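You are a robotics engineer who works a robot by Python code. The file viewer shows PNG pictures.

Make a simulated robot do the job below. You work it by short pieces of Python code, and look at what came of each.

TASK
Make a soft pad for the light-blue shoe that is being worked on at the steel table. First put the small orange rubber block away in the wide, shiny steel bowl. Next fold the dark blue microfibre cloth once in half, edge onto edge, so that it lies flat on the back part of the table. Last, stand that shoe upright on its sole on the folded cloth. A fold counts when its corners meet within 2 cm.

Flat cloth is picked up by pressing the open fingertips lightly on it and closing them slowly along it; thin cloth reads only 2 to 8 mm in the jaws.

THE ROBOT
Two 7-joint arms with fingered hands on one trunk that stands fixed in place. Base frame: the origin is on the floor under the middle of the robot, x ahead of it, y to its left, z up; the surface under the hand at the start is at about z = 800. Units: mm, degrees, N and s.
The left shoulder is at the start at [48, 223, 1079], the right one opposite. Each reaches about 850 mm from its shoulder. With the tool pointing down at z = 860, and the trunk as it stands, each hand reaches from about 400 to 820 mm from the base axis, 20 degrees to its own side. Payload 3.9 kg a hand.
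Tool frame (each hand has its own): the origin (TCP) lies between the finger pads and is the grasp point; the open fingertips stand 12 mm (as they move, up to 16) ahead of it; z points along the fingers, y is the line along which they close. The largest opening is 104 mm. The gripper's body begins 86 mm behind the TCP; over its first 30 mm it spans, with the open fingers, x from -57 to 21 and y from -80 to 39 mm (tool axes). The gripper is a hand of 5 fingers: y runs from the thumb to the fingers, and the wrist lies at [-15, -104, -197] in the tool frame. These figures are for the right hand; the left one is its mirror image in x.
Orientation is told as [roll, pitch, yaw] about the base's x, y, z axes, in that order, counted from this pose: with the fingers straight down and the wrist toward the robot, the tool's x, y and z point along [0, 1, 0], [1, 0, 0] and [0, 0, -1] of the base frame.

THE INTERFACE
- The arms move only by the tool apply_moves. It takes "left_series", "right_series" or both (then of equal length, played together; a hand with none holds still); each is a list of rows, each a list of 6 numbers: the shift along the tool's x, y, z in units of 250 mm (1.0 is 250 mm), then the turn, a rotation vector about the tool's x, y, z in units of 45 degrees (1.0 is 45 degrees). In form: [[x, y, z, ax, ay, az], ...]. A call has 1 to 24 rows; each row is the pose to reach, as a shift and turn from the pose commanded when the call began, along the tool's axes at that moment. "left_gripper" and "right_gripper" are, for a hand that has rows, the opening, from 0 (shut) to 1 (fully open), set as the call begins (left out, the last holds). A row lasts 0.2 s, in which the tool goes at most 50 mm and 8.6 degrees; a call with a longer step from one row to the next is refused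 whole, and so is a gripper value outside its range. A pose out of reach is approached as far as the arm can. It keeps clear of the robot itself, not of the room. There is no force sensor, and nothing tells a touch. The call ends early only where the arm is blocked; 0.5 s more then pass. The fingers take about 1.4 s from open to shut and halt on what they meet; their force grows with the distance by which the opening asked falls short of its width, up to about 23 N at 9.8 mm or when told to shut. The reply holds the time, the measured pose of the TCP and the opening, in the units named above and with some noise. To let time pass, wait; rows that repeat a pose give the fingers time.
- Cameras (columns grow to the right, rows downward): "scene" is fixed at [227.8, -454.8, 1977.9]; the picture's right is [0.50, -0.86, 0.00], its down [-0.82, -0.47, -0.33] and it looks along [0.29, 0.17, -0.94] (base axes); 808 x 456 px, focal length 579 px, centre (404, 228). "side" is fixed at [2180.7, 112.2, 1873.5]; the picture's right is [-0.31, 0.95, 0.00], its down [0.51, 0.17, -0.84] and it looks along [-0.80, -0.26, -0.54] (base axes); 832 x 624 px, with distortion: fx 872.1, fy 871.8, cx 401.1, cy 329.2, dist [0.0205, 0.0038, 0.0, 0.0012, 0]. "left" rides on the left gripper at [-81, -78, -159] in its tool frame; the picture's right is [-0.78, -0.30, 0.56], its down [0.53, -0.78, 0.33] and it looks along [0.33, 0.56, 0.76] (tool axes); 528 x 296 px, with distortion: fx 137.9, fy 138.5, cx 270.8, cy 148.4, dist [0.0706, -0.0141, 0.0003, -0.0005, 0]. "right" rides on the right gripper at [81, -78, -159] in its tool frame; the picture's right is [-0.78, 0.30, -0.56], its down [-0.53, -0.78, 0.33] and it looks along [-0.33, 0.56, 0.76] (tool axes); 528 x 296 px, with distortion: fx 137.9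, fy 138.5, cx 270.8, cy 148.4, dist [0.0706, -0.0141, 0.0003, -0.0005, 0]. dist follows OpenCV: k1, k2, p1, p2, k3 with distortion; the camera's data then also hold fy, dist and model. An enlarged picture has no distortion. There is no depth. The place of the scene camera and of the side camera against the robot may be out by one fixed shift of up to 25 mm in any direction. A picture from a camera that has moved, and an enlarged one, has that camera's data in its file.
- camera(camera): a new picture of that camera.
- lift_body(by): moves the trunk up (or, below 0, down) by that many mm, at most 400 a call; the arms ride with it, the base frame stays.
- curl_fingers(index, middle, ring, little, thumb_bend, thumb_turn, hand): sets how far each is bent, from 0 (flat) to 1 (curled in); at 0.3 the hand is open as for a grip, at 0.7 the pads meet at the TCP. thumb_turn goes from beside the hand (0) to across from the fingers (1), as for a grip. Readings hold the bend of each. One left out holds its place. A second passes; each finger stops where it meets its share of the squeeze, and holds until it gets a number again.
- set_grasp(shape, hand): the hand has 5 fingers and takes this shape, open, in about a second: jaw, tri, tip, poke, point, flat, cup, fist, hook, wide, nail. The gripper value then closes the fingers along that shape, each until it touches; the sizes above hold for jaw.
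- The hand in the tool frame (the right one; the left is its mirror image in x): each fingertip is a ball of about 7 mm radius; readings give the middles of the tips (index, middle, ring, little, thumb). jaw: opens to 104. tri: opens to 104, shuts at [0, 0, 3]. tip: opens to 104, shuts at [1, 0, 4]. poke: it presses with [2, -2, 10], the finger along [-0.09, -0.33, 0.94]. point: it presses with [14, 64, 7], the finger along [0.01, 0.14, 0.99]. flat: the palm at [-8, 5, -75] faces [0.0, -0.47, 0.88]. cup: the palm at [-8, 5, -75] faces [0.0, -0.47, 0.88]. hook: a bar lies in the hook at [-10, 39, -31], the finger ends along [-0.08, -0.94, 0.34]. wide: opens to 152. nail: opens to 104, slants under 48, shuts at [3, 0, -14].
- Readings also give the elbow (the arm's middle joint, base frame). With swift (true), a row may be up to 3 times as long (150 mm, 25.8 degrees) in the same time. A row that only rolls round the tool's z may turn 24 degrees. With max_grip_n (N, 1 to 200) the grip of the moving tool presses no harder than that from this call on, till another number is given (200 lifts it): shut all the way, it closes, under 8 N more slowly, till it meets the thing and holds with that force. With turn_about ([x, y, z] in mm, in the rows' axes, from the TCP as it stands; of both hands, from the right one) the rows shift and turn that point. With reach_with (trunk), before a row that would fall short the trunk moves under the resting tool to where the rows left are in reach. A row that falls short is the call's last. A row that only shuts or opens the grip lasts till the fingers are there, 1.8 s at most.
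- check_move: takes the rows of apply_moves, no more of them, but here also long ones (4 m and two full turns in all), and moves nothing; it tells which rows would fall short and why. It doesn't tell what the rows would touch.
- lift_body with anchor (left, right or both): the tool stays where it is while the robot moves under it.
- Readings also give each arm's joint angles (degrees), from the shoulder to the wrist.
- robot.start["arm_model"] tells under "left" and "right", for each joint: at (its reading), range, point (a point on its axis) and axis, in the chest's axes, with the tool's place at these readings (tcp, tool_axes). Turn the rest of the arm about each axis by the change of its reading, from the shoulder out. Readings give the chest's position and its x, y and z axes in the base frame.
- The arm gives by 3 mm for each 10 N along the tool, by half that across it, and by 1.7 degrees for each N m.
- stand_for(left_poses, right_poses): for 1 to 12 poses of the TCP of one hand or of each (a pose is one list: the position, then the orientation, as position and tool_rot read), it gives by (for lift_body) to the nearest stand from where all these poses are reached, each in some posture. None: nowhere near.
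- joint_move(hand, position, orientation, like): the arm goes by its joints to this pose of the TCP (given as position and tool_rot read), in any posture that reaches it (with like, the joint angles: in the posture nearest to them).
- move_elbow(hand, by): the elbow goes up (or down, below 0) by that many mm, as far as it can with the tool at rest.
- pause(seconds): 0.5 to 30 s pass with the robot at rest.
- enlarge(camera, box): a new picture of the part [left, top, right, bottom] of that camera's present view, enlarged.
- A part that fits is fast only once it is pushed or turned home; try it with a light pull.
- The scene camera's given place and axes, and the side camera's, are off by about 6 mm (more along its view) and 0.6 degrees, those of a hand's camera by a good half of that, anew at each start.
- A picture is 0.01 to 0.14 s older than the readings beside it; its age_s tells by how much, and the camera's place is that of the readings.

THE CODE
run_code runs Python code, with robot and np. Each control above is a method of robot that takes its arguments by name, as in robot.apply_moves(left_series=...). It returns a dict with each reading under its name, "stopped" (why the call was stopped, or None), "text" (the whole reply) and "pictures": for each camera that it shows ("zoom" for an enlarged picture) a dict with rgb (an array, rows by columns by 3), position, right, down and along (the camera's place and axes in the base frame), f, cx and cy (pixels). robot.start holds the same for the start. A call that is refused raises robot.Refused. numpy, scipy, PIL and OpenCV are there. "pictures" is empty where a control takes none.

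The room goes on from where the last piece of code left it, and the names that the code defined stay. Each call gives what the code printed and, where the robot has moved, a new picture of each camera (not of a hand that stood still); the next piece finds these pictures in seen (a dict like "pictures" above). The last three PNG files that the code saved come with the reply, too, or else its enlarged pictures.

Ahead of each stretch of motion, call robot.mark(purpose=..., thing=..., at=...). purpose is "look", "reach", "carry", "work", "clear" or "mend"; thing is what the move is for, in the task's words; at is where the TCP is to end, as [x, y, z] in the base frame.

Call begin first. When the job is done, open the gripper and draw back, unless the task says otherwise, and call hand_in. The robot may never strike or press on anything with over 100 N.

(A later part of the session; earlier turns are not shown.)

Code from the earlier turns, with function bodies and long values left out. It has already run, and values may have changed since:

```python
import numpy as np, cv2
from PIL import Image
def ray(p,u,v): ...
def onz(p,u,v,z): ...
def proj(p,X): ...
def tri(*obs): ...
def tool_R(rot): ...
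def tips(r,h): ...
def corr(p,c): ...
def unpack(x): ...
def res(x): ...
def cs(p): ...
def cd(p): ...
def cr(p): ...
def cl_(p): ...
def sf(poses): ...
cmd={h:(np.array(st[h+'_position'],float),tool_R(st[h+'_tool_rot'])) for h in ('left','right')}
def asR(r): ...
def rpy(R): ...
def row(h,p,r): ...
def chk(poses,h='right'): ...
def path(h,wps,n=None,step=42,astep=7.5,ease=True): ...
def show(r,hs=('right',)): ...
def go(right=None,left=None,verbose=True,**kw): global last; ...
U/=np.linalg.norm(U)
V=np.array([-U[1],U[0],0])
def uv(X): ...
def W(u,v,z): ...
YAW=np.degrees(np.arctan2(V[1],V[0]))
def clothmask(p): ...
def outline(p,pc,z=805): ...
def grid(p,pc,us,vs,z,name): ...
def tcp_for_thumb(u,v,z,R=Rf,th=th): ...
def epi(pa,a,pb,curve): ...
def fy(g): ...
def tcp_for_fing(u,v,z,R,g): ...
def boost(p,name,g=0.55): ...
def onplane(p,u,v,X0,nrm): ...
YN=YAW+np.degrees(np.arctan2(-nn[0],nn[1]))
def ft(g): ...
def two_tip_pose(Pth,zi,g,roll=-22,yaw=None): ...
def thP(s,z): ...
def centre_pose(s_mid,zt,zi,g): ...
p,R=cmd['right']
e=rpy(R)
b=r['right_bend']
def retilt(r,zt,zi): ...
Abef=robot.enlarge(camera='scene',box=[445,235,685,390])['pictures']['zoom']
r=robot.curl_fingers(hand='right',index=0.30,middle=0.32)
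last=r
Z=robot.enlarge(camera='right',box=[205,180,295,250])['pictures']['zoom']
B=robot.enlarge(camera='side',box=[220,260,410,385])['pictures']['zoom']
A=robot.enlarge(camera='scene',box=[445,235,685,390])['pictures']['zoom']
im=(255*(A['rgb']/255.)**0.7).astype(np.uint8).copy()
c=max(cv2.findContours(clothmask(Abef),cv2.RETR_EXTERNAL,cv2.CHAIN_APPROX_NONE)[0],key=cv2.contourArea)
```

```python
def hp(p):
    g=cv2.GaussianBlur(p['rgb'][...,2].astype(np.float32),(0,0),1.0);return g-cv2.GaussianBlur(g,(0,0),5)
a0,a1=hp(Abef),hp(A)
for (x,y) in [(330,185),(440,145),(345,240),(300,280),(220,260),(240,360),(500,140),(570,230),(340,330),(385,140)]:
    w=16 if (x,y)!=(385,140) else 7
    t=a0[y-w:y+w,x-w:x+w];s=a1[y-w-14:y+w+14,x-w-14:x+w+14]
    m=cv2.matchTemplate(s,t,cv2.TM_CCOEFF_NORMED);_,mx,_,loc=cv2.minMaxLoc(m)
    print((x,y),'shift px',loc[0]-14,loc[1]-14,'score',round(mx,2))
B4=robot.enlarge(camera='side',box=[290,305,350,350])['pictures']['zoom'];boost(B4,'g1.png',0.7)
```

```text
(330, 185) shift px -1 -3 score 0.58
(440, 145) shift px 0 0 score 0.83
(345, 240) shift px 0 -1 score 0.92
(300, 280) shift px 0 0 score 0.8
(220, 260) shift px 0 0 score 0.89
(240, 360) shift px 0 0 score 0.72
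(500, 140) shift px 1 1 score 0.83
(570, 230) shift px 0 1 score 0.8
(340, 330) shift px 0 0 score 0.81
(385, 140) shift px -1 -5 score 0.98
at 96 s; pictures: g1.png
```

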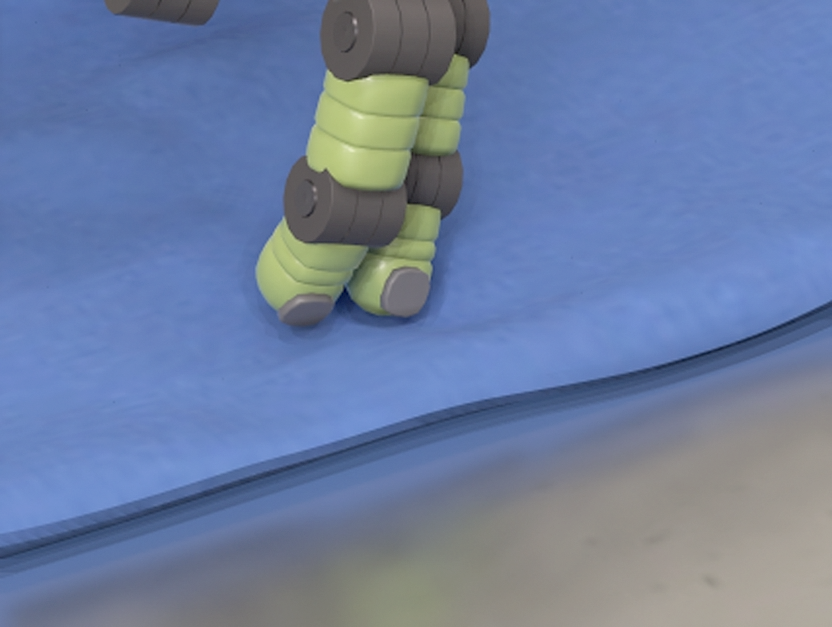

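```python
p,R=cmd['right']
d=-115*U+22*V
robot.mark(purpose='mend',thing='folded dark blue microfibre cloth',at=[float(a) for a in p+d])
pr=path('right',[(p+d+[0,0,1.0],R)],step=14)
t=chk(pr);print(len(pr),t[:80])
r=go(right=pr);print(uv(tips(r,'right')))
B=robot.enlarge(camera='side',box=[260,245,460,375])['pictures']['zoom'];boost(B,'g2.png',0.8)
A=robot.enlarge(camera='scene',box=[390,240,630,395])['pictures']['zoom'];boost(A,'g3.png',0.7)
```

```text
9 every row is in reach
right fingertips at the last pose, as now bent (base frame
t 98.7 stopped None
right pos [549.8, -534.3, 816.5] rot [-21.9, -2.8, 52.3] w 109.6 | cmd [ 550.19 -533.05  813.15] [-22.    -2.99  52.31]
  bend [0.31, 0.32, 0.95, 0.96, 0.25, 0.92] joints [99.6, 86.7, -74.5, 83.5, 113.2, -59.5, -67.9] elbow [134.5, -546.6, 958.4]
[[ 86.76 167.75 813.97]
 [102.89 168.58 819.19]
 [102.76 100.54 876.9 ]
 [110.4  100.84 887.7 ]
 [100.05  44.22 810.92]]
at 99 s; pictures: scene, right, side, g2.png, g3.png
```

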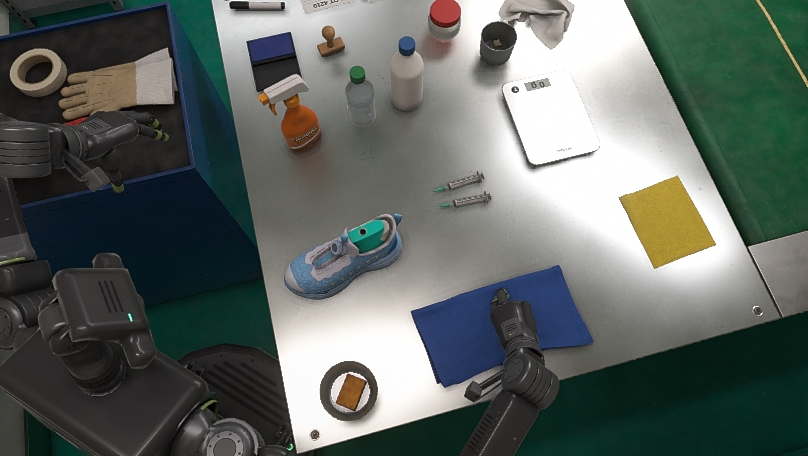

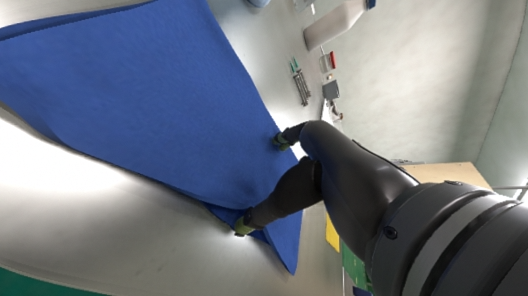

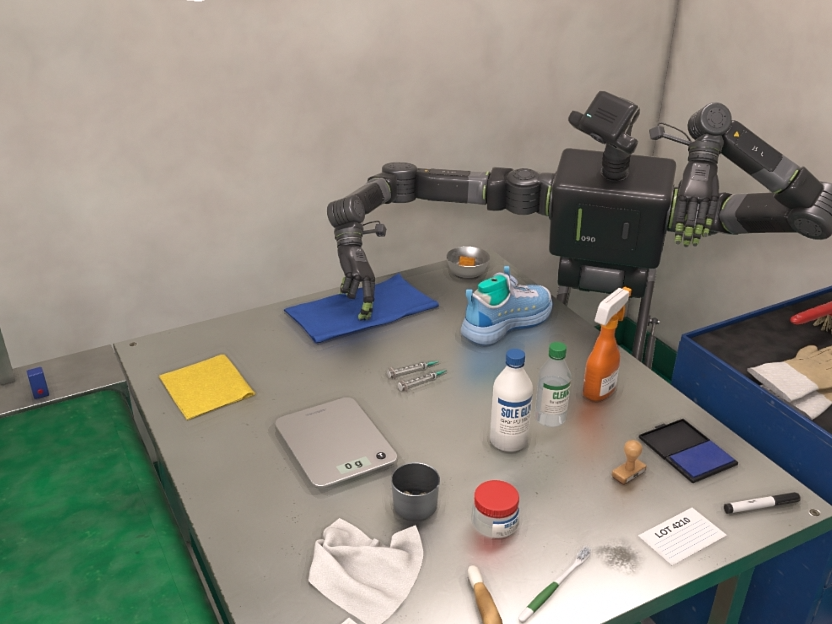

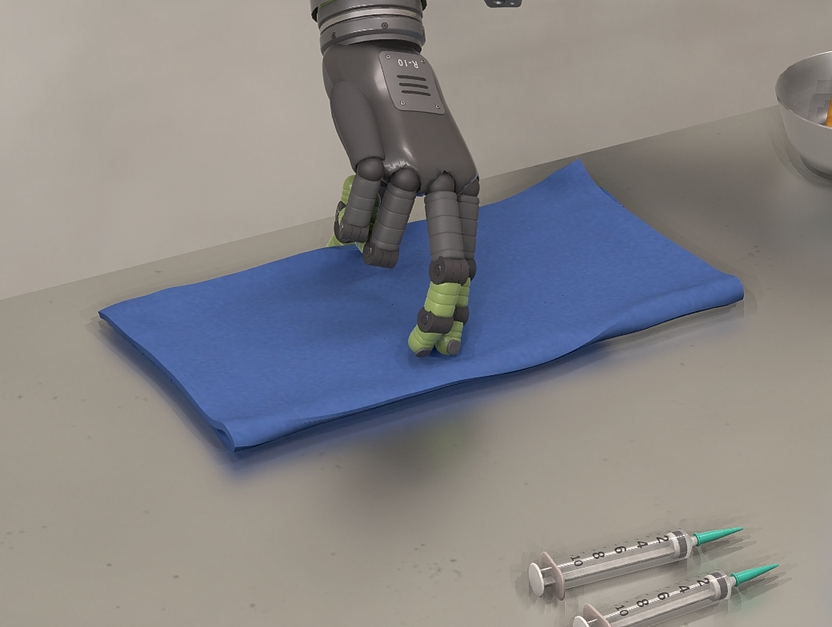

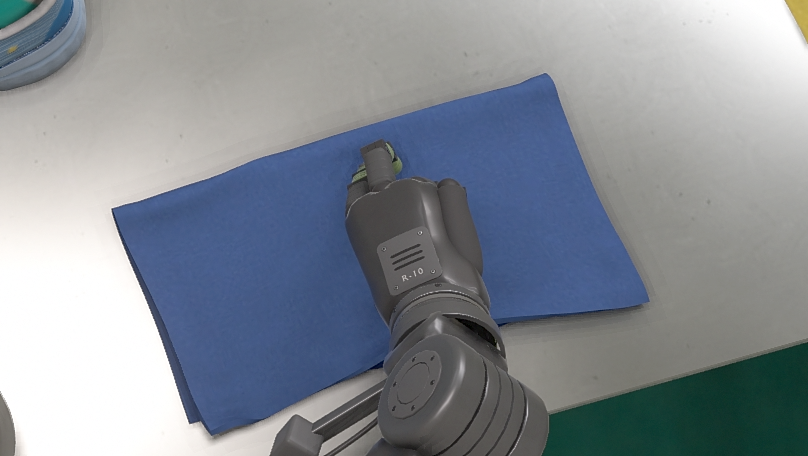

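```python
A1=robot.enlarge(camera='scene',box=[520,255,620,355])['pictures']['zoom'];boost(A1,'g1.png',0.6)
B7=robot.enlarge(camera='side',box=[276,300,336,345])['pictures']['zoom'];boost(B7,'g2.png',0.6)
A2=robot.enlarge(camera='scene',box=[395,300,495,395])['pictures']['zoom'];boost(A2,'g3.png',0.6)
tf=uv(tri((cs(A),649,301),(cd(B),98,312))[0])[0];ff=uv(onz(cs(A),547,73,808))[0]
print('topFar',tf,'fold',ff,'extent',np.linalg.norm((tf-ff)[:2]))
tn=uv(tri((cs(A),213,436),(cd(B),580,160))[0])[0];bn=uv(onz(cs(A),190,423,803))[0];fn=uv(onz(cs(A),111,209,808))[0]
print('topNear',tn,'botNear',bn,'fold',fn,'lower extent',np.linalg.norm((bn-fn)[:2]))
```

```text
topFar [245.42  34.66 807.24] fold [232.74 204.24 808.  ] extent 170.0547161244911
topNear [-68.17  23.02 821.39] botNear [-78.06  35.38 803.  ] fold [-92.81 187.19 808.  ] lower extent 152.5292652586833
at 99 s; pictures: g1.png, g2.png, g3.png
```

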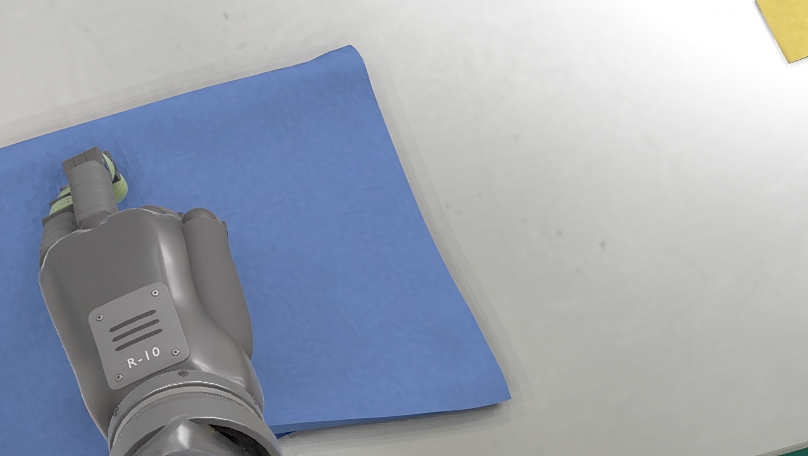

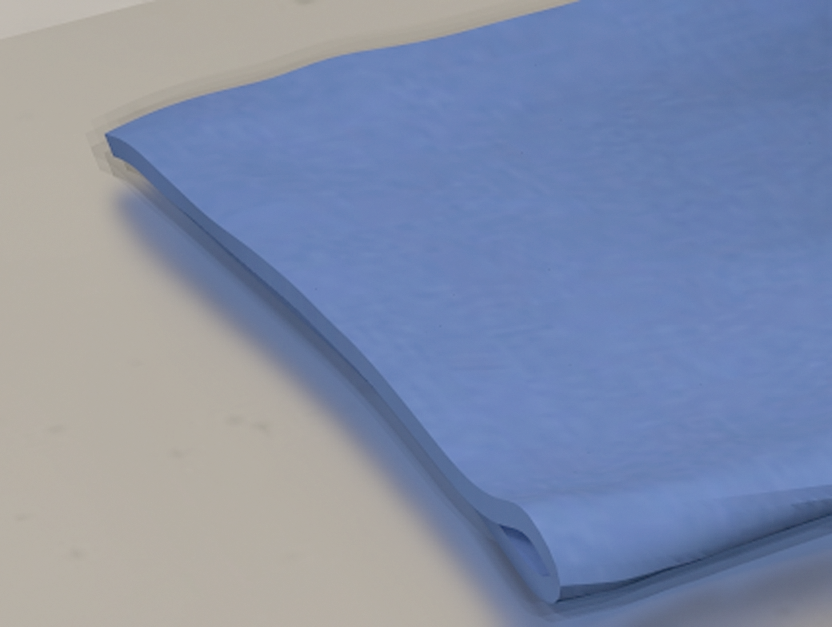

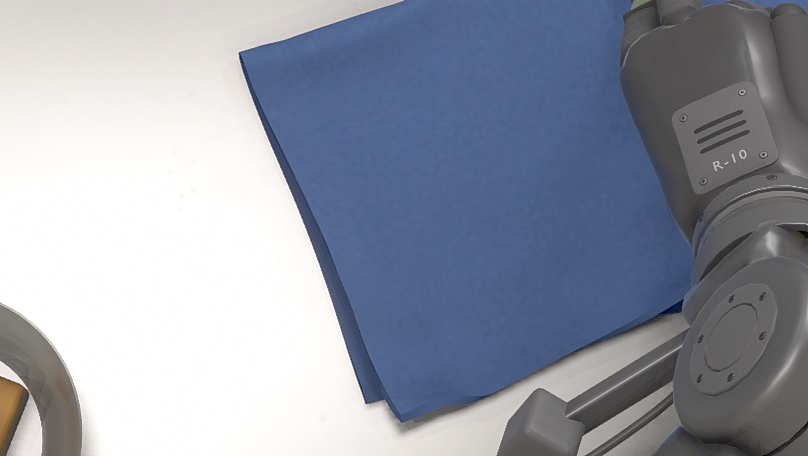

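```python
import inspect
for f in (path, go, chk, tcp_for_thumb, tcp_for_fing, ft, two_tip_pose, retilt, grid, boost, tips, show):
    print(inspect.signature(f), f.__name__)
s = robot.camera(camera='scene')
d = robot.camera(camera='side')
z1 = robot.enlarge(camera='scene', box=[390,240,630,395])
z2 = robot.enlarge(camera='side', box=[260,245,460,375])
from PIL import Image
Image.fromarray(s['pictures']['scene']['rgb']).save('a.png')
Image.fromarray(z1['pictures']['zoom']['rgb']).save('b.png')
Image.fromarray(z2['pictures']['zoom']['rgb']).save('c.png')
print(cmd['right'][0], rpy(cmd['right'][1]))
```

```text
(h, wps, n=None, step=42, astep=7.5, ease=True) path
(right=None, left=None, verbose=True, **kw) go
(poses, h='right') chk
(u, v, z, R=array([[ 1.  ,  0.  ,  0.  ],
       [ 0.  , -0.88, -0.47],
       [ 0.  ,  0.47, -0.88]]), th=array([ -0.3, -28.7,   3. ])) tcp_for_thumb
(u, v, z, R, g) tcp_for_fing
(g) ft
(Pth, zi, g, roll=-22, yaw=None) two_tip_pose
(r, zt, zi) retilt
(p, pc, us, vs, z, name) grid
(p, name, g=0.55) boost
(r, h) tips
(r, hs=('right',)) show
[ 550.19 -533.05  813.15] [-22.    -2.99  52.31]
at 99 s; pictures: a.png, b.png, c.png
```

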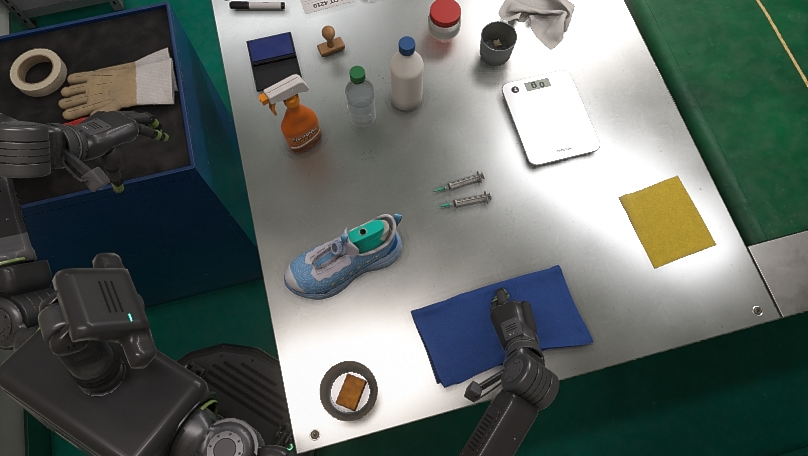

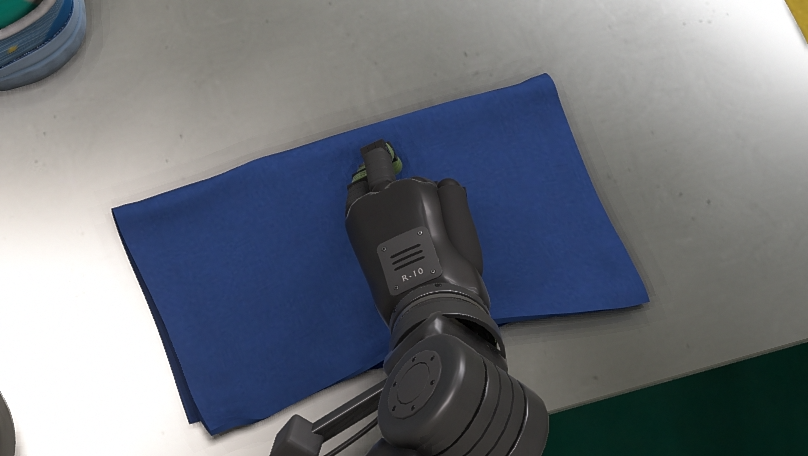

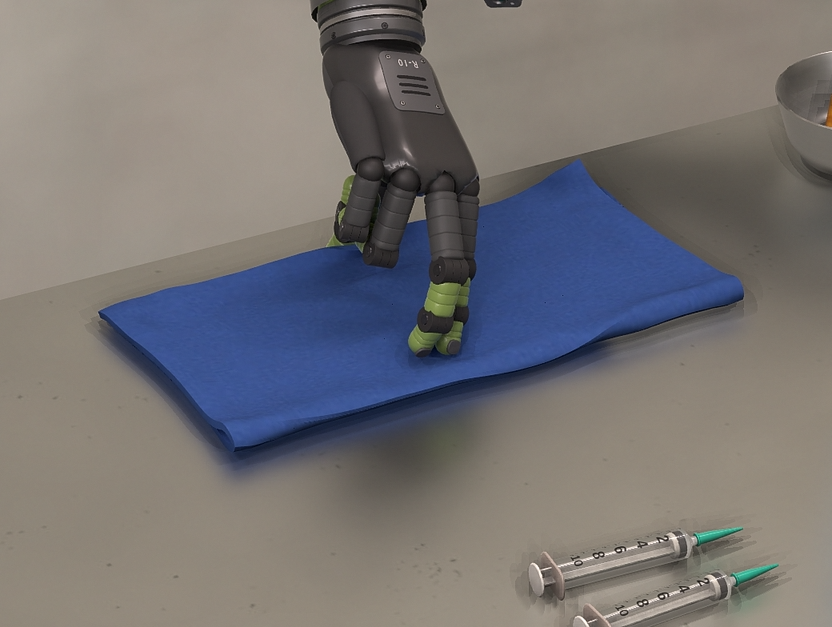

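```python
z1 = robot.enlarge(camera='side', box=[276,300,336,345])
z2 = robot.enlarge(camera='scene', box=[520,255,620,355])
z3 = robot.enlarge(camera='side', box=[380,270,455,326])
boost(z1['pictures']['zoom'],'a.png'); boost(z2['pictures']['zoom'],'b.png'); boost(z3['pictures']['zoom'],'c.png')
print(YN, YAW)
print(last['text'][:3000])
```

```text
52.31460011444328 44.557174328264246
time: 98.7
left_position: [418.1, 171.3, 1060.1]
left_tool_rot: [-0.3, 0.0, 0.1]
left_gripper_width: 103.7
left_shape: jaw
left_bend: [0.3, 0.3, 0.3, 0.3, 0.3, 0.97]
left_fingertips: [[-5.7, 58.3, 3.2], [10.7, 59.8, 4.6], [28.1, 59.4, -0.3], [43.1, 56.6, -19.0], [0.0, -59.4, 2.1]]
left_joint angles: [136.2, 44.2, -59.0, 115.5, 95.9, -115.1, 71.2]
left_elbow: [304.5, 437.9, 1088.1]
right_position: [549.8, -534.3, 816.5]
right_tool_rot: [-21.9, -2.8, 52.3]
right_gripper_width: 109.6
right_shape: fingers
right_bend: [0.31, 0.32, 0.95, 0.96, 0.25, 0.92]
right_fingertips: [[6.4, 57.7, 3.2], [-10.5, 56.6, 4.3], [-24.6, -7.9, -55.7], [-35.7, -8.1, -62.9], [8.5, -66.5, -0.9]]
right_joint angles: [99.6, 86.7, -74.5, 83.5, 113.2, -59.5, -67.9]
right_elbow: [134.5, -546.6, 958.4]
right joints allow a turn about the tool's z of: [210.0, -120.0]
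trunk travel left (down, up): [-99.0, 292.0]
chest position: [58.2, -2.1, 971.3]
chest axes: [[0.9543, 0.0003, -0.2988], [0.0, 1.0, 0.0009], [0.2988, -0.0009, 0.9543]]
at 99 s; pictures: a.png, b.png, c.png
```

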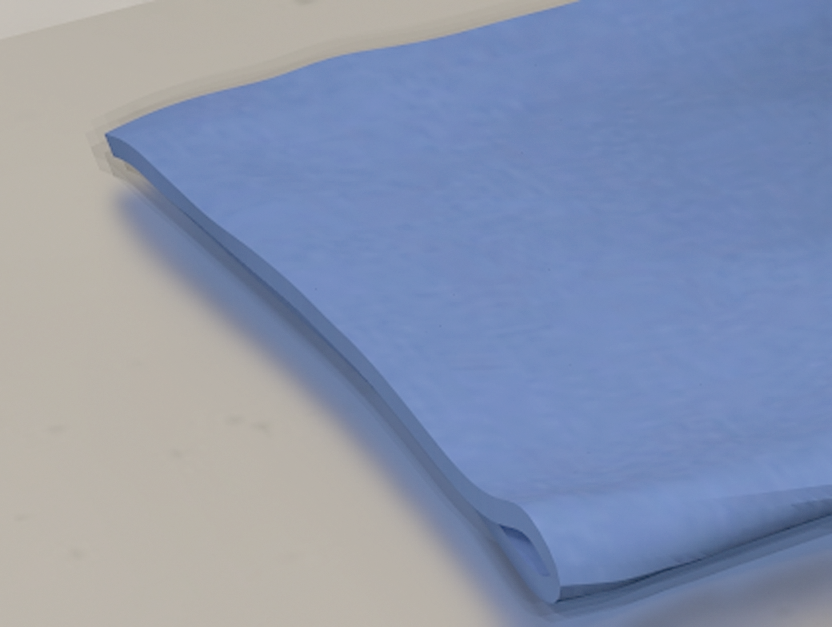

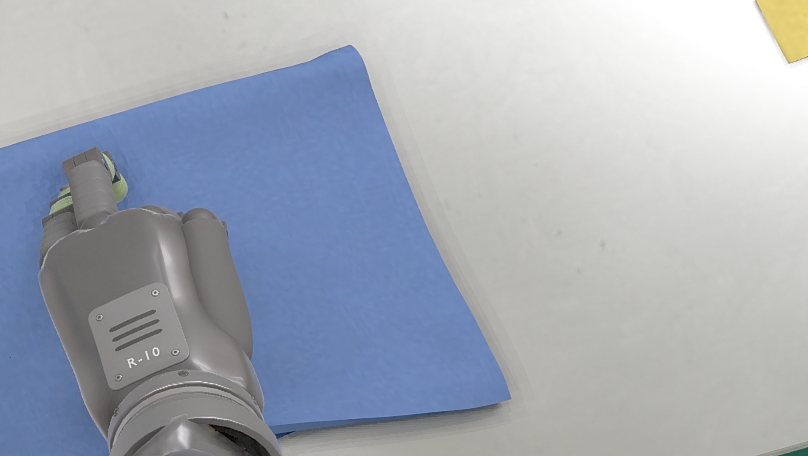

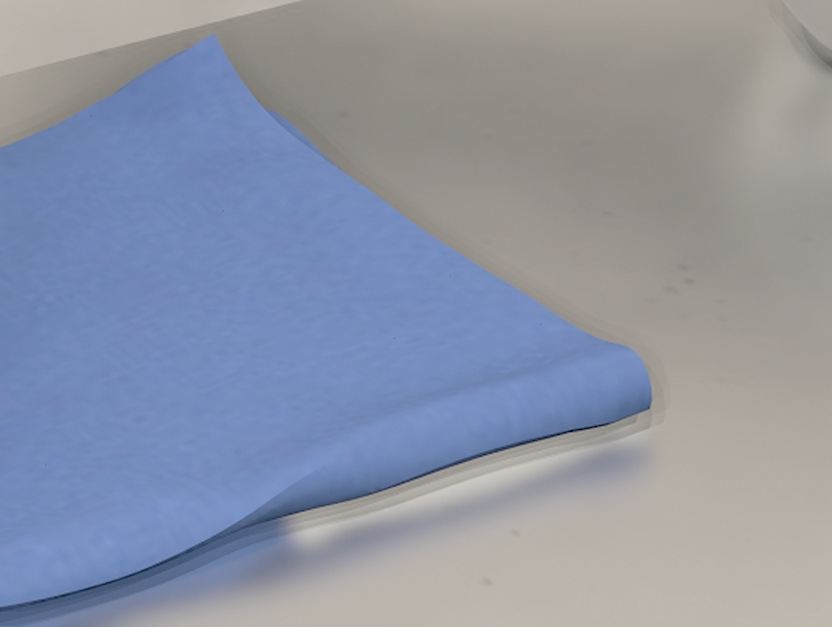

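```python
from scipy.optimize import brentq
def pose2(Pth,zi,T,I,roll,yaw):
    T=np.array(T,float);I=np.array(I,float)
    pit=brentq(lambda q:(tool_R([roll,q,yaw])@(I-T))[2]-(zi-Pth[2]),-35,35)
    R=tool_R([roll,pit,yaw]);return np.array(Pth)-R@T,R
# top edge near the far corner from the scene zoom
zz=z2['pictures']['zoom']
pc=cs(zz)
for (a,b) in [(510,399),(480,403),(450,408),(400,414),(350,419),(300,425),(275,428),(352,45),(300,63),(200,92),(440,255),(400,160)]:
    print((a,b),np.round(uv(onz(pc,a,b,807)),1))
I0=[6.4,57.7,3.2];T35=[8.5,-53,2.4];T0=[8.5,-66.5,-0.9];M0=[-10.5,56.6,4.3]
for roll in (-22,-15,-10):
    p,R=pose2(W(219,31,807.8),813.3,T35,I0,roll,48.5)
    print(roll,np.round(p,1),np.round(rpy(R),1),[np.round(uv(p+R@np.array(x)),1) for x in (T0,T35,I0,M0)])
    ps=path('right',[(cmd['right'][0]+W(8,-4,22)-W(0,0,0),cmd['right'][1]),(p+[0,0,22]+W(-10,0,0)-W(0,0,0),R),(p,R)])
    print(chk(ps)[:400])
```

```text
(510, 399) [[245.6  34.2 807. ]]
(480, 403) [[232.3  35.9 807. ]]
(450, 408) [[218.8  37.1 807. ]]
(400, 414) [[196.6  40.1 807. ]]
(350, 419) [[174.7  43.6 807. ]]
(300, 425) [[152.6  46.6 807. ]]
(275, 428) [[141.6  48.1 807. ]]
(352, 45) [[233.1 204.3 807. ]]
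(300, 63) [[207.1 202.2 807. ]]
(200, 92) [[158.3 200.6 807. ]]
(440, 255) [[238.2 102.2 807. ]]
(400, 160) [[235.8 147.7 807. ]]
-22 [ 616.9 -640.9  815.8] [-22.   -2.8  48.5] [array([[218.7,  17.3, 810.2]]), array([[219. ,  31. , 807.8]]), array([[213.6, 141.5, 813.3]]), array([[229.8, 141.2, 818.6]])]
every row is in reach
right fingertips at the last pose, as now bent (base frame): [[652.0, -594.0, 813.0], [663.0, -607.0, 819.0], [612.0, -650.0, 875.0], [617.0, -656.0, 886.0], [567.0, -685.0, 809.0]]
-15 [ 617.4 -641.3  815.1] [-15.   -3.   48.5] [array([[219.1,  17.3, 810.3]]), array([[219. ,  31. , 807.8]]), array([[213.6, 141.5, 813.3]]), array([[230.3, 141.3, 816.6]])]
right hand would fall short: row 5, 6 (row 5: the arm is stretched; short by 5.0 mm and 0.0 degrees; the last pose is in reach with the trunk moved by -50.0 mm; with reach_with the robot looks for a place from which the rows are in reach)
right fingertips at the last pose, as now bent (base frame): [[652.0, -595.0, 813.0], [663.0, -607.0, 817.0], [618.0, -656.0, 874.0], [624.0, -663.0, 883.0], [56
-10 [ 617.7 -641.6  814.5] [-10.   -3.1  48.5] [array([[219.4,  17.3, 810.3]]), array([[219. ,  31. , 807.8]]), array([[213.6, 141.5, 813.3]]), array([[230.5, 141.4, 815.1]])]
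right hand would fall short: row 4, 5, 6 (row 4: the arm is stretched; short by 3.0 mm and 0.0 degrees; no clear posture reaches the last pose from here; it does with the tool turned by [-20.0, -22.0, -2.0] degrees about the base axes; with reach_with the robot looks for a place from which the rows are in reach)
right fingertips at the last pose, as now bent (base frame): [[652.0, -595.0, 813.0],
at 99 s; pictures: scene, side
```

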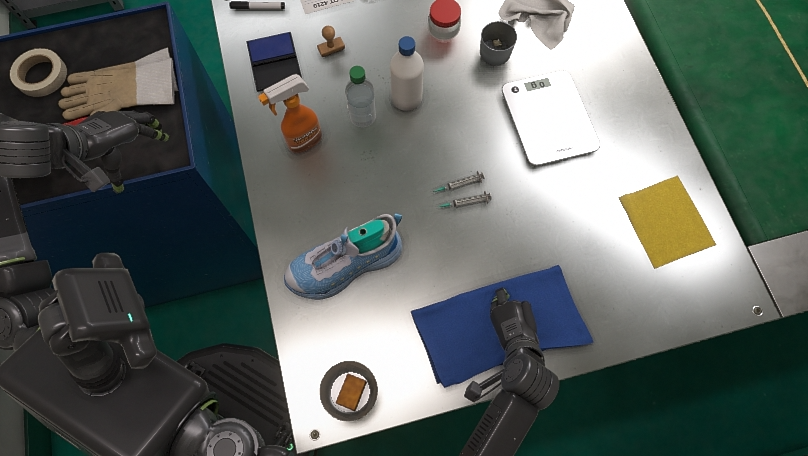

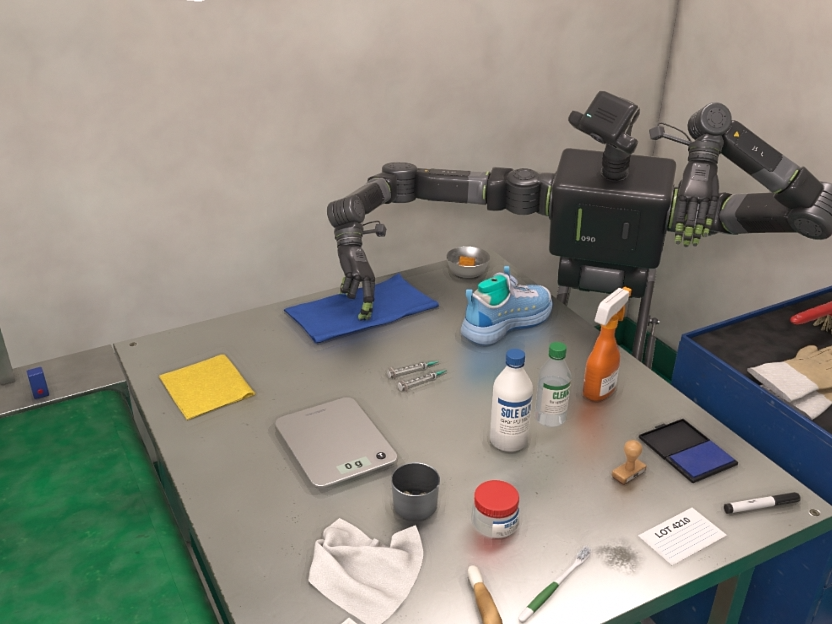

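```python
dW=lambda u,v,z: W(u,v,z)-W(0,0,0)
p,R=pose2(W(218,35,807.8),813.3,T35,I0,-24,48.5)
ps=path('right',[(cmd['right'][0]+dW(6,-10,26),cmd['right'][1]),(p+dW(-14,-2,26),R),(p+dW(0,0,3),R)],step=36)
print(chk(ps)[:100], len(ps))
robot.mark(purpose='reach',thing='far corner of the dark blue cloth',at=[float(x) for x in p])
r=go(right=ps)
print(np.round(uv(tips(r,'right')),1))
z1 = robot.enlarge(camera='side', box=[276,290,356,350])
z2 = robot.enlarge(camera='scene', box=[500,255,630,365])
z3 = robot.enlarge(camera='right', box=[190,150,330,260])
boost(z1['pictures']['zoom'],'a.png'); boost(z2['pictures']['zoom'],'b.png'); boost(z3['pictures']['zoom'],'c.png')
```

```text
every row is in reach
right fingertips at the last pose, as now bent (base frame): [[654.0, -591.0,  6
t 100.5 stopped None
right pos [618.0, -638.5, 819.4] rot [-23.6, -2.9, 48.6] w 107.2 | cmd [ 618.91 -637.3   819.02] [-24.    -2.78  48.5 ]
  bend [0.3, 0.32, 0.95, 0.96, 0.28, 0.9] joints [105.4, 67.6, -74.0, 40.2, 114.4, -69.6, -88.5] elbow [238.2, -518.1, 961.9]
[[213.1 145.4 816.8]
 [228.7 143.7 822.5]
 [222.4  75.6 879.8]
 [229.7  75.3 890.8]
 [212.4  23.3 810.7]]
at 100 s; pictures: scene, right, side, a.png, b.png, c.png
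```

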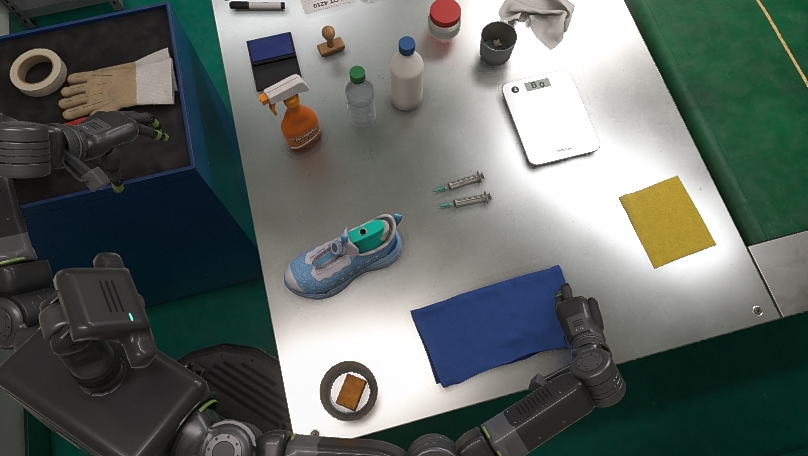

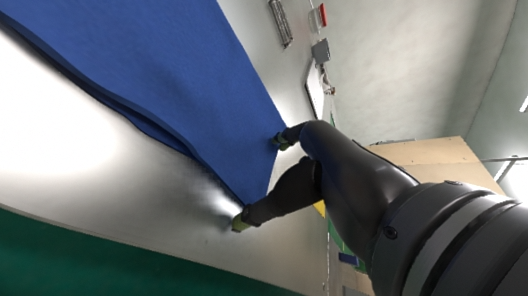

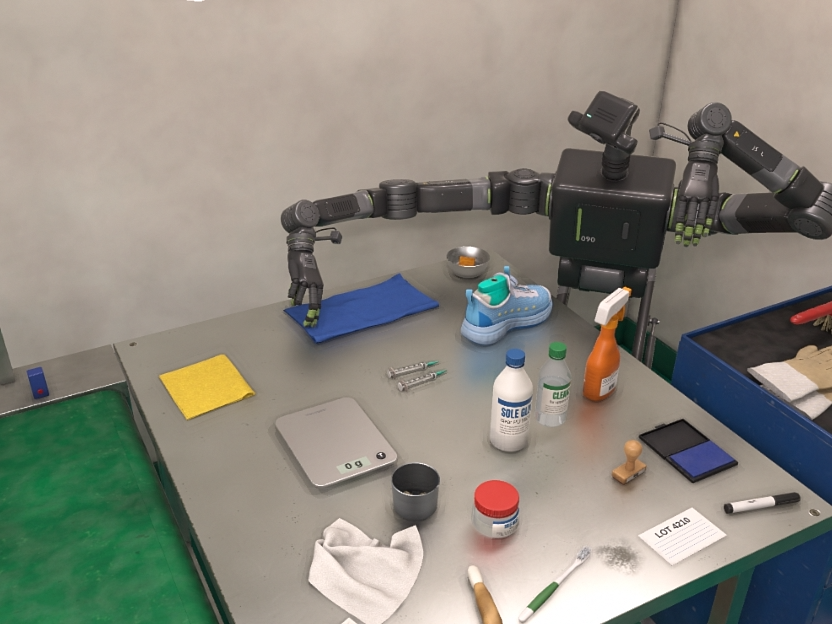

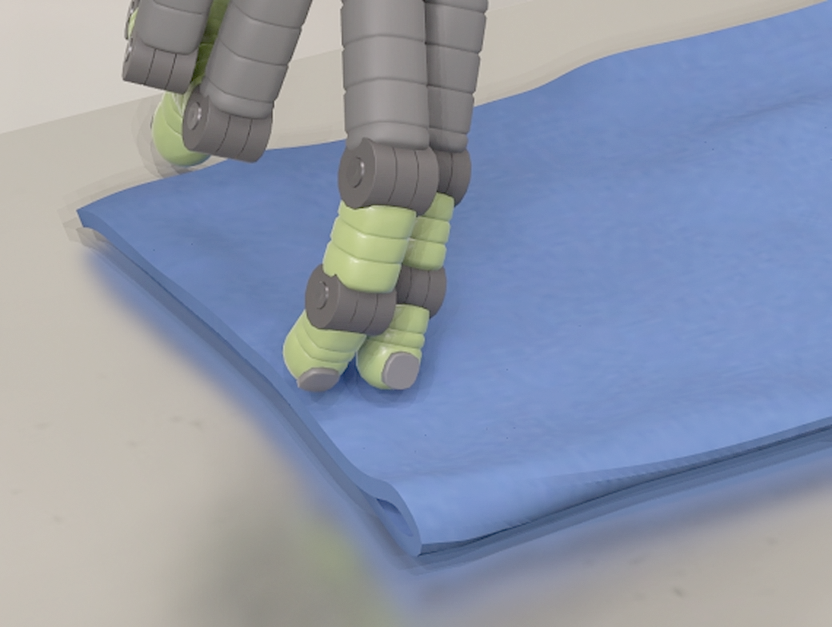

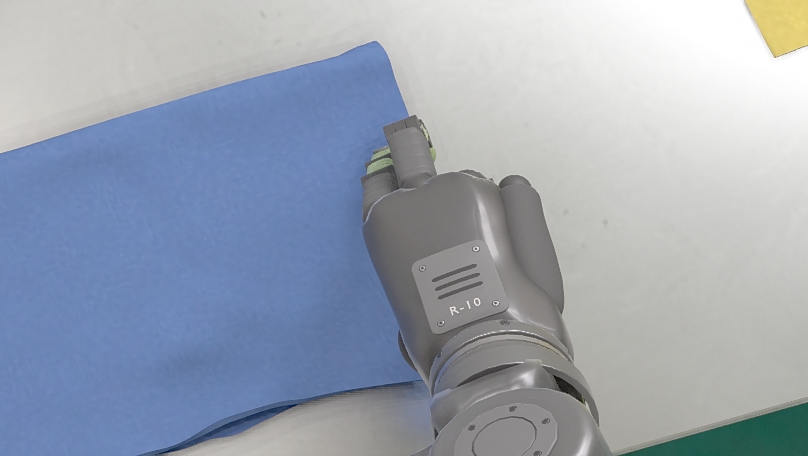

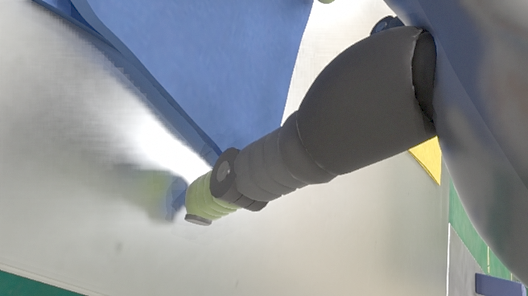

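```python
F=np.array(last['right_fingertips']);print(F)
I1=F[0];T1=F[4]
Tm=np.array([T1[0],-53,2.0])
p,R=pose2(W(222.5,34,807.6),813.0,Tm,I1,-26,53)
print(np.round(p,1),np.round(rpy(R),1),[np.round(uv(p+R@np.array(x)),1) for x in (T1,Tm,I1,F[1])])
ps=path('right',[(p+[0,0,2.5],R),(p,R)],n=3)
print(chk(ps)[:300])
```

```text
[[  6.   59.1   3.5]
 [-10.5  56.6   4.3]
 [-24.6  -7.9 -55.7]
 [-35.7  -8.1 -62.9]
 [ 14.5 -62.8  -0.3]]
[ 622.8 -641.3  817.2] [-26.   -1.5  53. ] [array([[222.9,  24.1, 809.4]]), array([[222.5,  34. , 807.6]]), array([[214.3, 146. , 813. ]]), array([[229.7, 145.6, 819.4]])]
every row is in reach
right fingertips at the last pose, as now bent (base frame): [[655.0, -592.0, 813.0], [666.0, -604.0, 819.0], [616.0, -647.0, 877.0], [621.0, -653.0, 888.0], [575.0, -684.0, 809.0]]
at 100 s; pictures: scene, side
```

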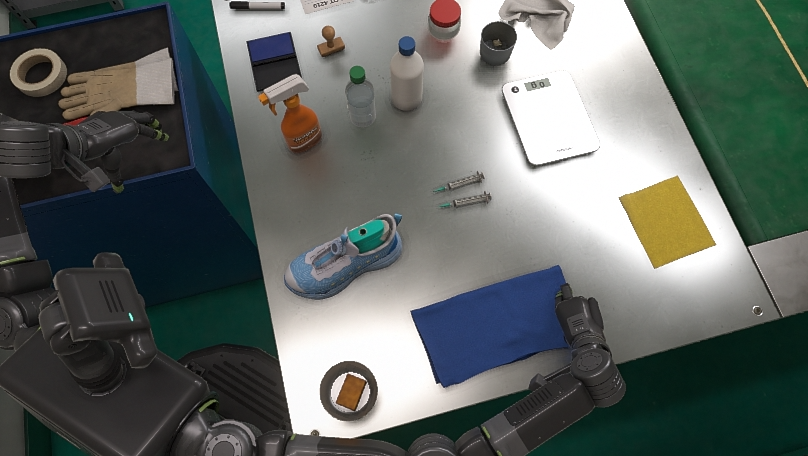

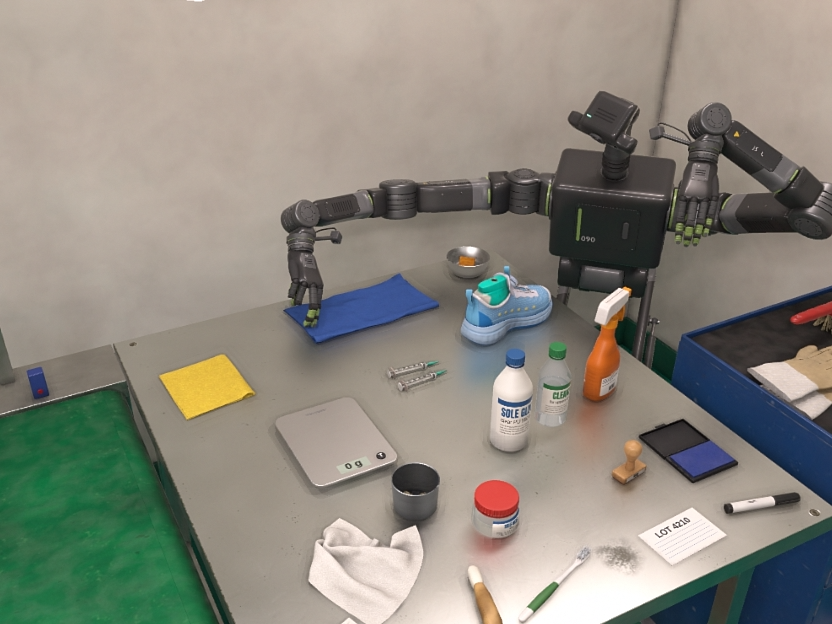

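```python
robot.mark(purpose='work',thing='far corner of the dark blue cloth (line the edges up)',at=[float(x) for x in p])
r=go(right=ps)
print(np.round(uv(tips(r,'right')),1))
r=robot.curl_fingers(thumb_bend=0.43,hand='right');last=r
print(r['right_bend'],r['right_fingertips'][4]);print(np.round(uv(tips(r,'right')),1))
def views():
    global z1,z2,z3
    z1 = robot.enlarge(camera='side', box=[276,295,342,345])
    z2 = robot.enlarge(camera='scene', box=[500,255,630,365])
    z3 = robot.enlarge(camera='right', box=[190,130,330,240])
    boost(z1['pictures']['zoom'],'a.png'); boost(z2['pictures']['zoom'],'b.png'); boost(z3['pictures']['zoom'],'c.png')
views()
```

```text
t 101.4 stopped None
right pos [621.3, -642.1, 817.5] rot [-25.8, -1.5, 52.8] w 107.3 | cmd [ 622.84 -641.34  817.18] [-26.    -1.55  53.  ]
  bend [0.3, 0.32, 0.95, 0.96, 0.28, 0.9] joints [105.7, 65.3, -73.2, 35.5, 114.5, -72.0, -95.7] elbow [246.2, -510.3, 963.4]
[[213.9 144.4 813.3]
 [229.3 143.9 819.7]
 [225.5  76.6 878.1]
 [232.4  77.1 889.4]
 [222.2  22.5 809.8]]
[0.3, 0.32, 0.95, 0.96, 0.45, 0.97] [20.9, -45.8, 1.1]
[[214.1 143.4 814. ]
 [229.5 143.  820.4]
 [225.7  76.  879.2]
 [232.5  76.5 890.5]
 [215.   37.6 807.4]]
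at 103 s; pictures: scene, right, side, a.png, b.png, c.png
```

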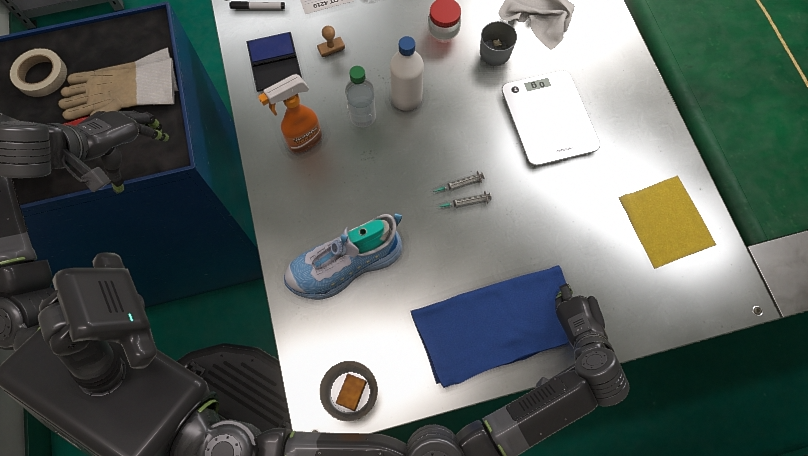

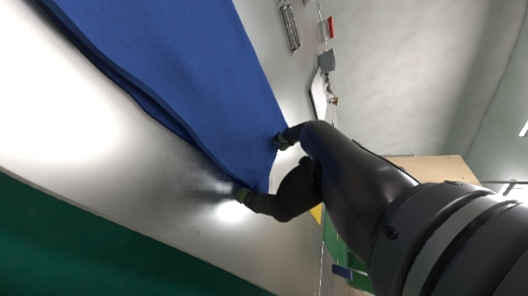

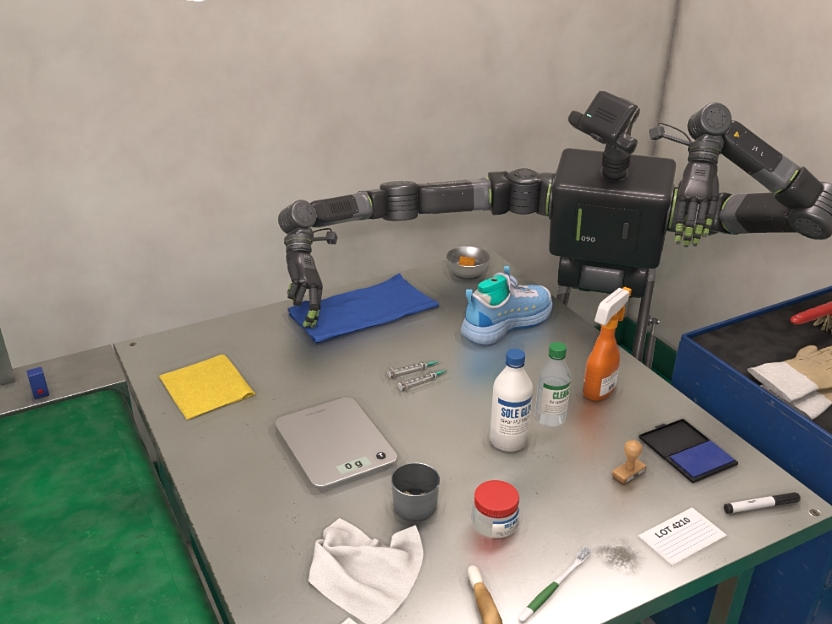

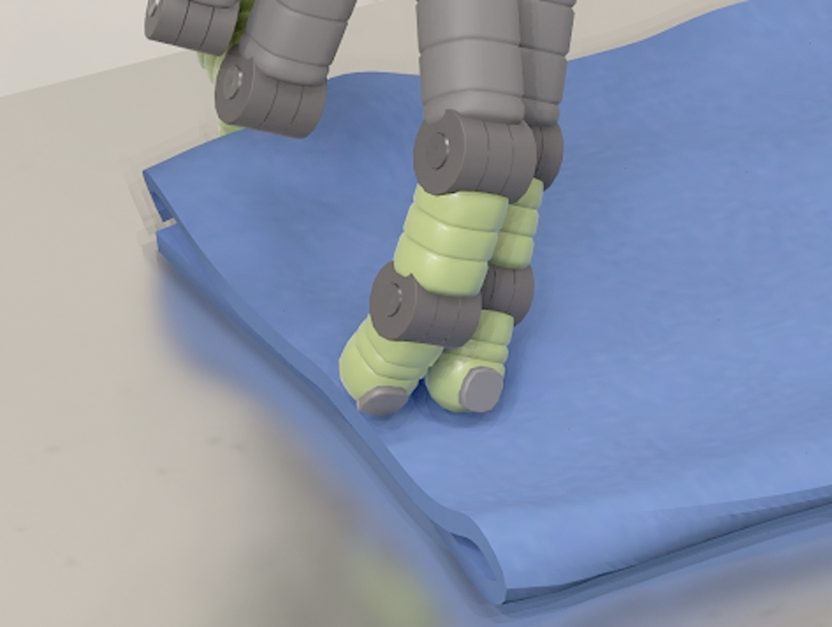

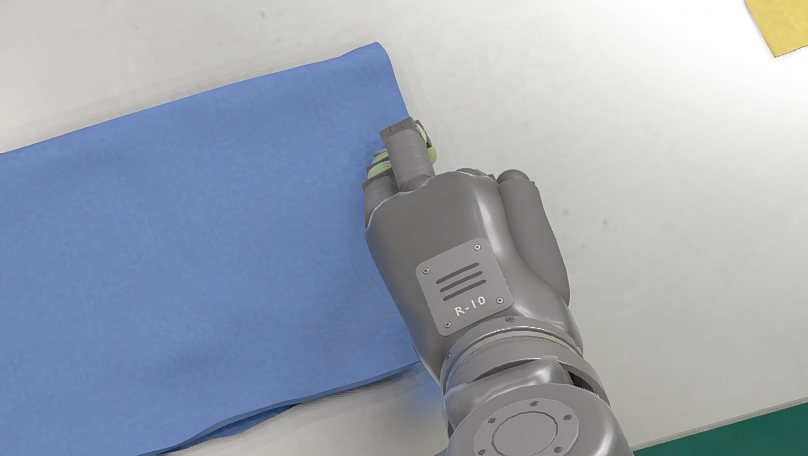

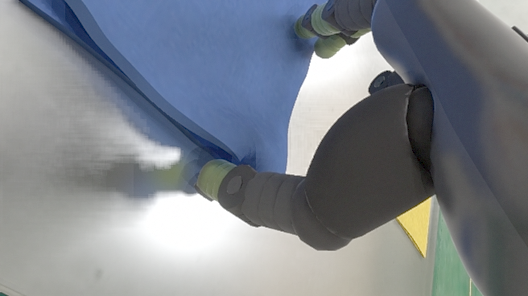

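```python
za = robot.enlarge(camera='side', box=[280,302,308,323])
zb = robot.enlarge(camera='right', box=[215,160,285,215])
boost(za['pictures']['zoom'],'a.png'); boost(zb['pictures']['zoom'],'b.png')
pd=cd(z1['pictures']['zoom'])
for nm,(a,b),zs in [('lower corner top',(157,232),(803.7,)),('lower corner bottom',(157,250),(800.3,)),('peak',(145,172),(812,816,820,824)),('tip',(168,221),(802,805,808)),('crease',(502,602),(800.3,))]:
    for z in zs: print(nm,np.round(uv(onz(pd,a,b,z)),1))
ps_=cs(z2['pictures']['zoom'])
for (a,b) in [(415,362),(380,376),(340,388),(300,400),(378,42)]:
    print((a,b),np.round(uv(onz(ps_,a,b,807)),1))
```

```text
lower corner top [[239.6  51.2 803.7]]
lower corner bottom [[240.1  51.9 800.3]]
peak [[238.1  42.7 812. ]]
peak [[240.3  49.1 816. ]]
peak [[242.4  55.5 820. ]]
peak [[244.5  61.9 824. ]]
tip [[235.4  45.7 802. ]]
tip [[237.   50.4 805. ]]
tip [[238.6  55.1 808. ]]
crease [[228.4 194.3 800.3]]
(415, 362) [[196.1  47.4 807. ]]
(380, 376) [[177.5  45.2 807. ]]
(340, 388) [[156.9  44.6 807. ]]
(300, 400) [[136.4  44.1 807. ]]
(378, 42) [[233.1 203.7 807. ]]
at 103 s; pictures: a.png, b.png
```

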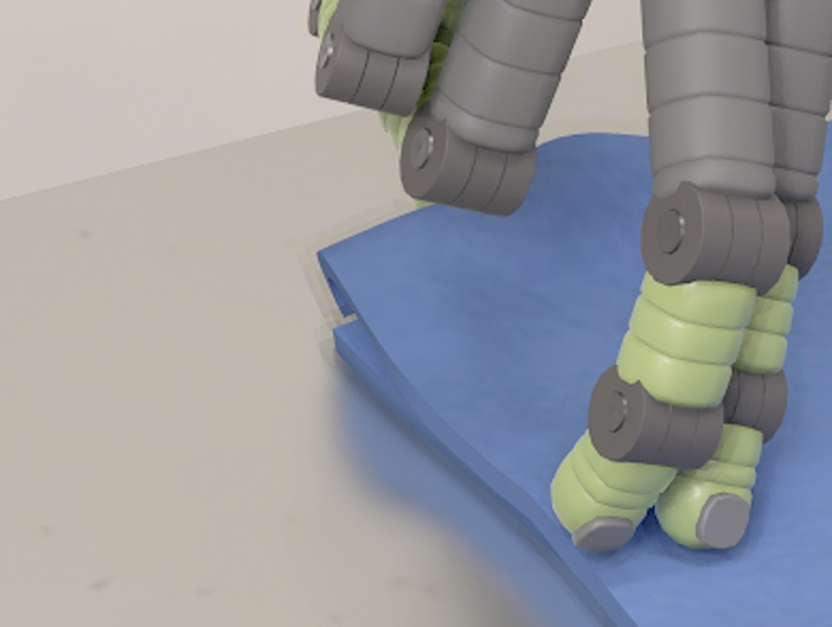

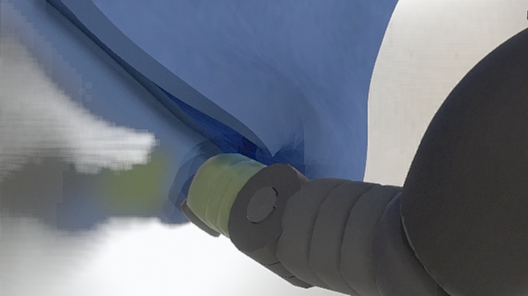

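```python
def about_index(r,zt,zi=None,dyaw=0):
    F=np.array(r['right_fingertips']);I,T=F[0],F[4]
    p,R=cmd['right'];e=rpy(R);Pi=p+R@I
    if zi is not None: Pi[2]=zi
    pit=brentq(lambda q:(tool_R([e[0],q,e[2]+dyaw])@(T-I))[2]-(zt-Pi[2]),-35,35)
    R2=tool_R([e[0],pit,e[2]+dyaw]);return Pi-R2@I,R2
p,R=about_index(last,813.5,812.7)
print(np.round(p,1),np.round(rpy(R),1))
ps=path('right',[(p,R)],n=2)
print(chk(ps)[:200])
r=go(right=ps)
print(np.round(uv(tips(r,'right')),1), r['right_fingertips'][4])
r=robot.curl_fingers(thumb_bend=0.54,hand='right');last=r
print(r['right_bend'],r['right_fingertips'][4]);print(np.round(uv(tips(r,'right')),1))
def views2():
    global z1,z2,z3
    z1 = robot.enlarge(camera='side', box=[276,295,342,345])
    z2 = robot.enlarge(camera='scene', box=[500,255,630,365])
    z3 = robot.enlarge(camera='right', box=[205,125,305,205])
    boost(z1['pictures']['zoom'],'a.png'); boost(z2['pictures']['zoom'],'b.png'); boost(z3['pictures']['zoom'],'c.png')
views2()
```

```text
[ 623.1 -640.9  821.4] [-26.    2.8  53. ]
every row is in reach
right fingertips at the last pose, as now bent (base frame): [[655.0, -592.0, 813.0], [666.0, -603.0, 819.0], [619.0, -643.0, 882.0], [624.0, -648.0, 893.0], [585.0, -660.0, 814.
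t 104.6 stopped None
right pos [622.2, -640.9, 821.3] rot [-25.7, 2.6, 52.9] w 90.9 | cmd [ 623.13 -640.94  821.38] [-26.     2.82  53.  ]
  bend [0.3, 0.32, 0.95, 0.96, 0.37, 0.96] joints [107.8, 64.5, -74.9, 36.6, 110.1, -72.6, -93.5] elbow [252.5, -509.5, 967.9]
[[213.6 145.4 812.9]
 [229.  145.4 819.4]
 [224.8  82.5 882.5]
 [231.6  83.8 893.8]
 [212.9  40.  812.6]] [22.6, -45.0, 1.1]
[0.3, 0.32, 0.95, 0.96, 0.48, 0.91] [18.6, -30.9, 1.4]
[[213.6 145.6 812.8]
 [229.  145.6 819.3]
 [224.8  82.5 882.2]
 [231.6  83.8 893.5]
 [214.6  54.7 813.1]]
at 106 s; pictures: scene, right, side, a.png, b.png, c.png
```

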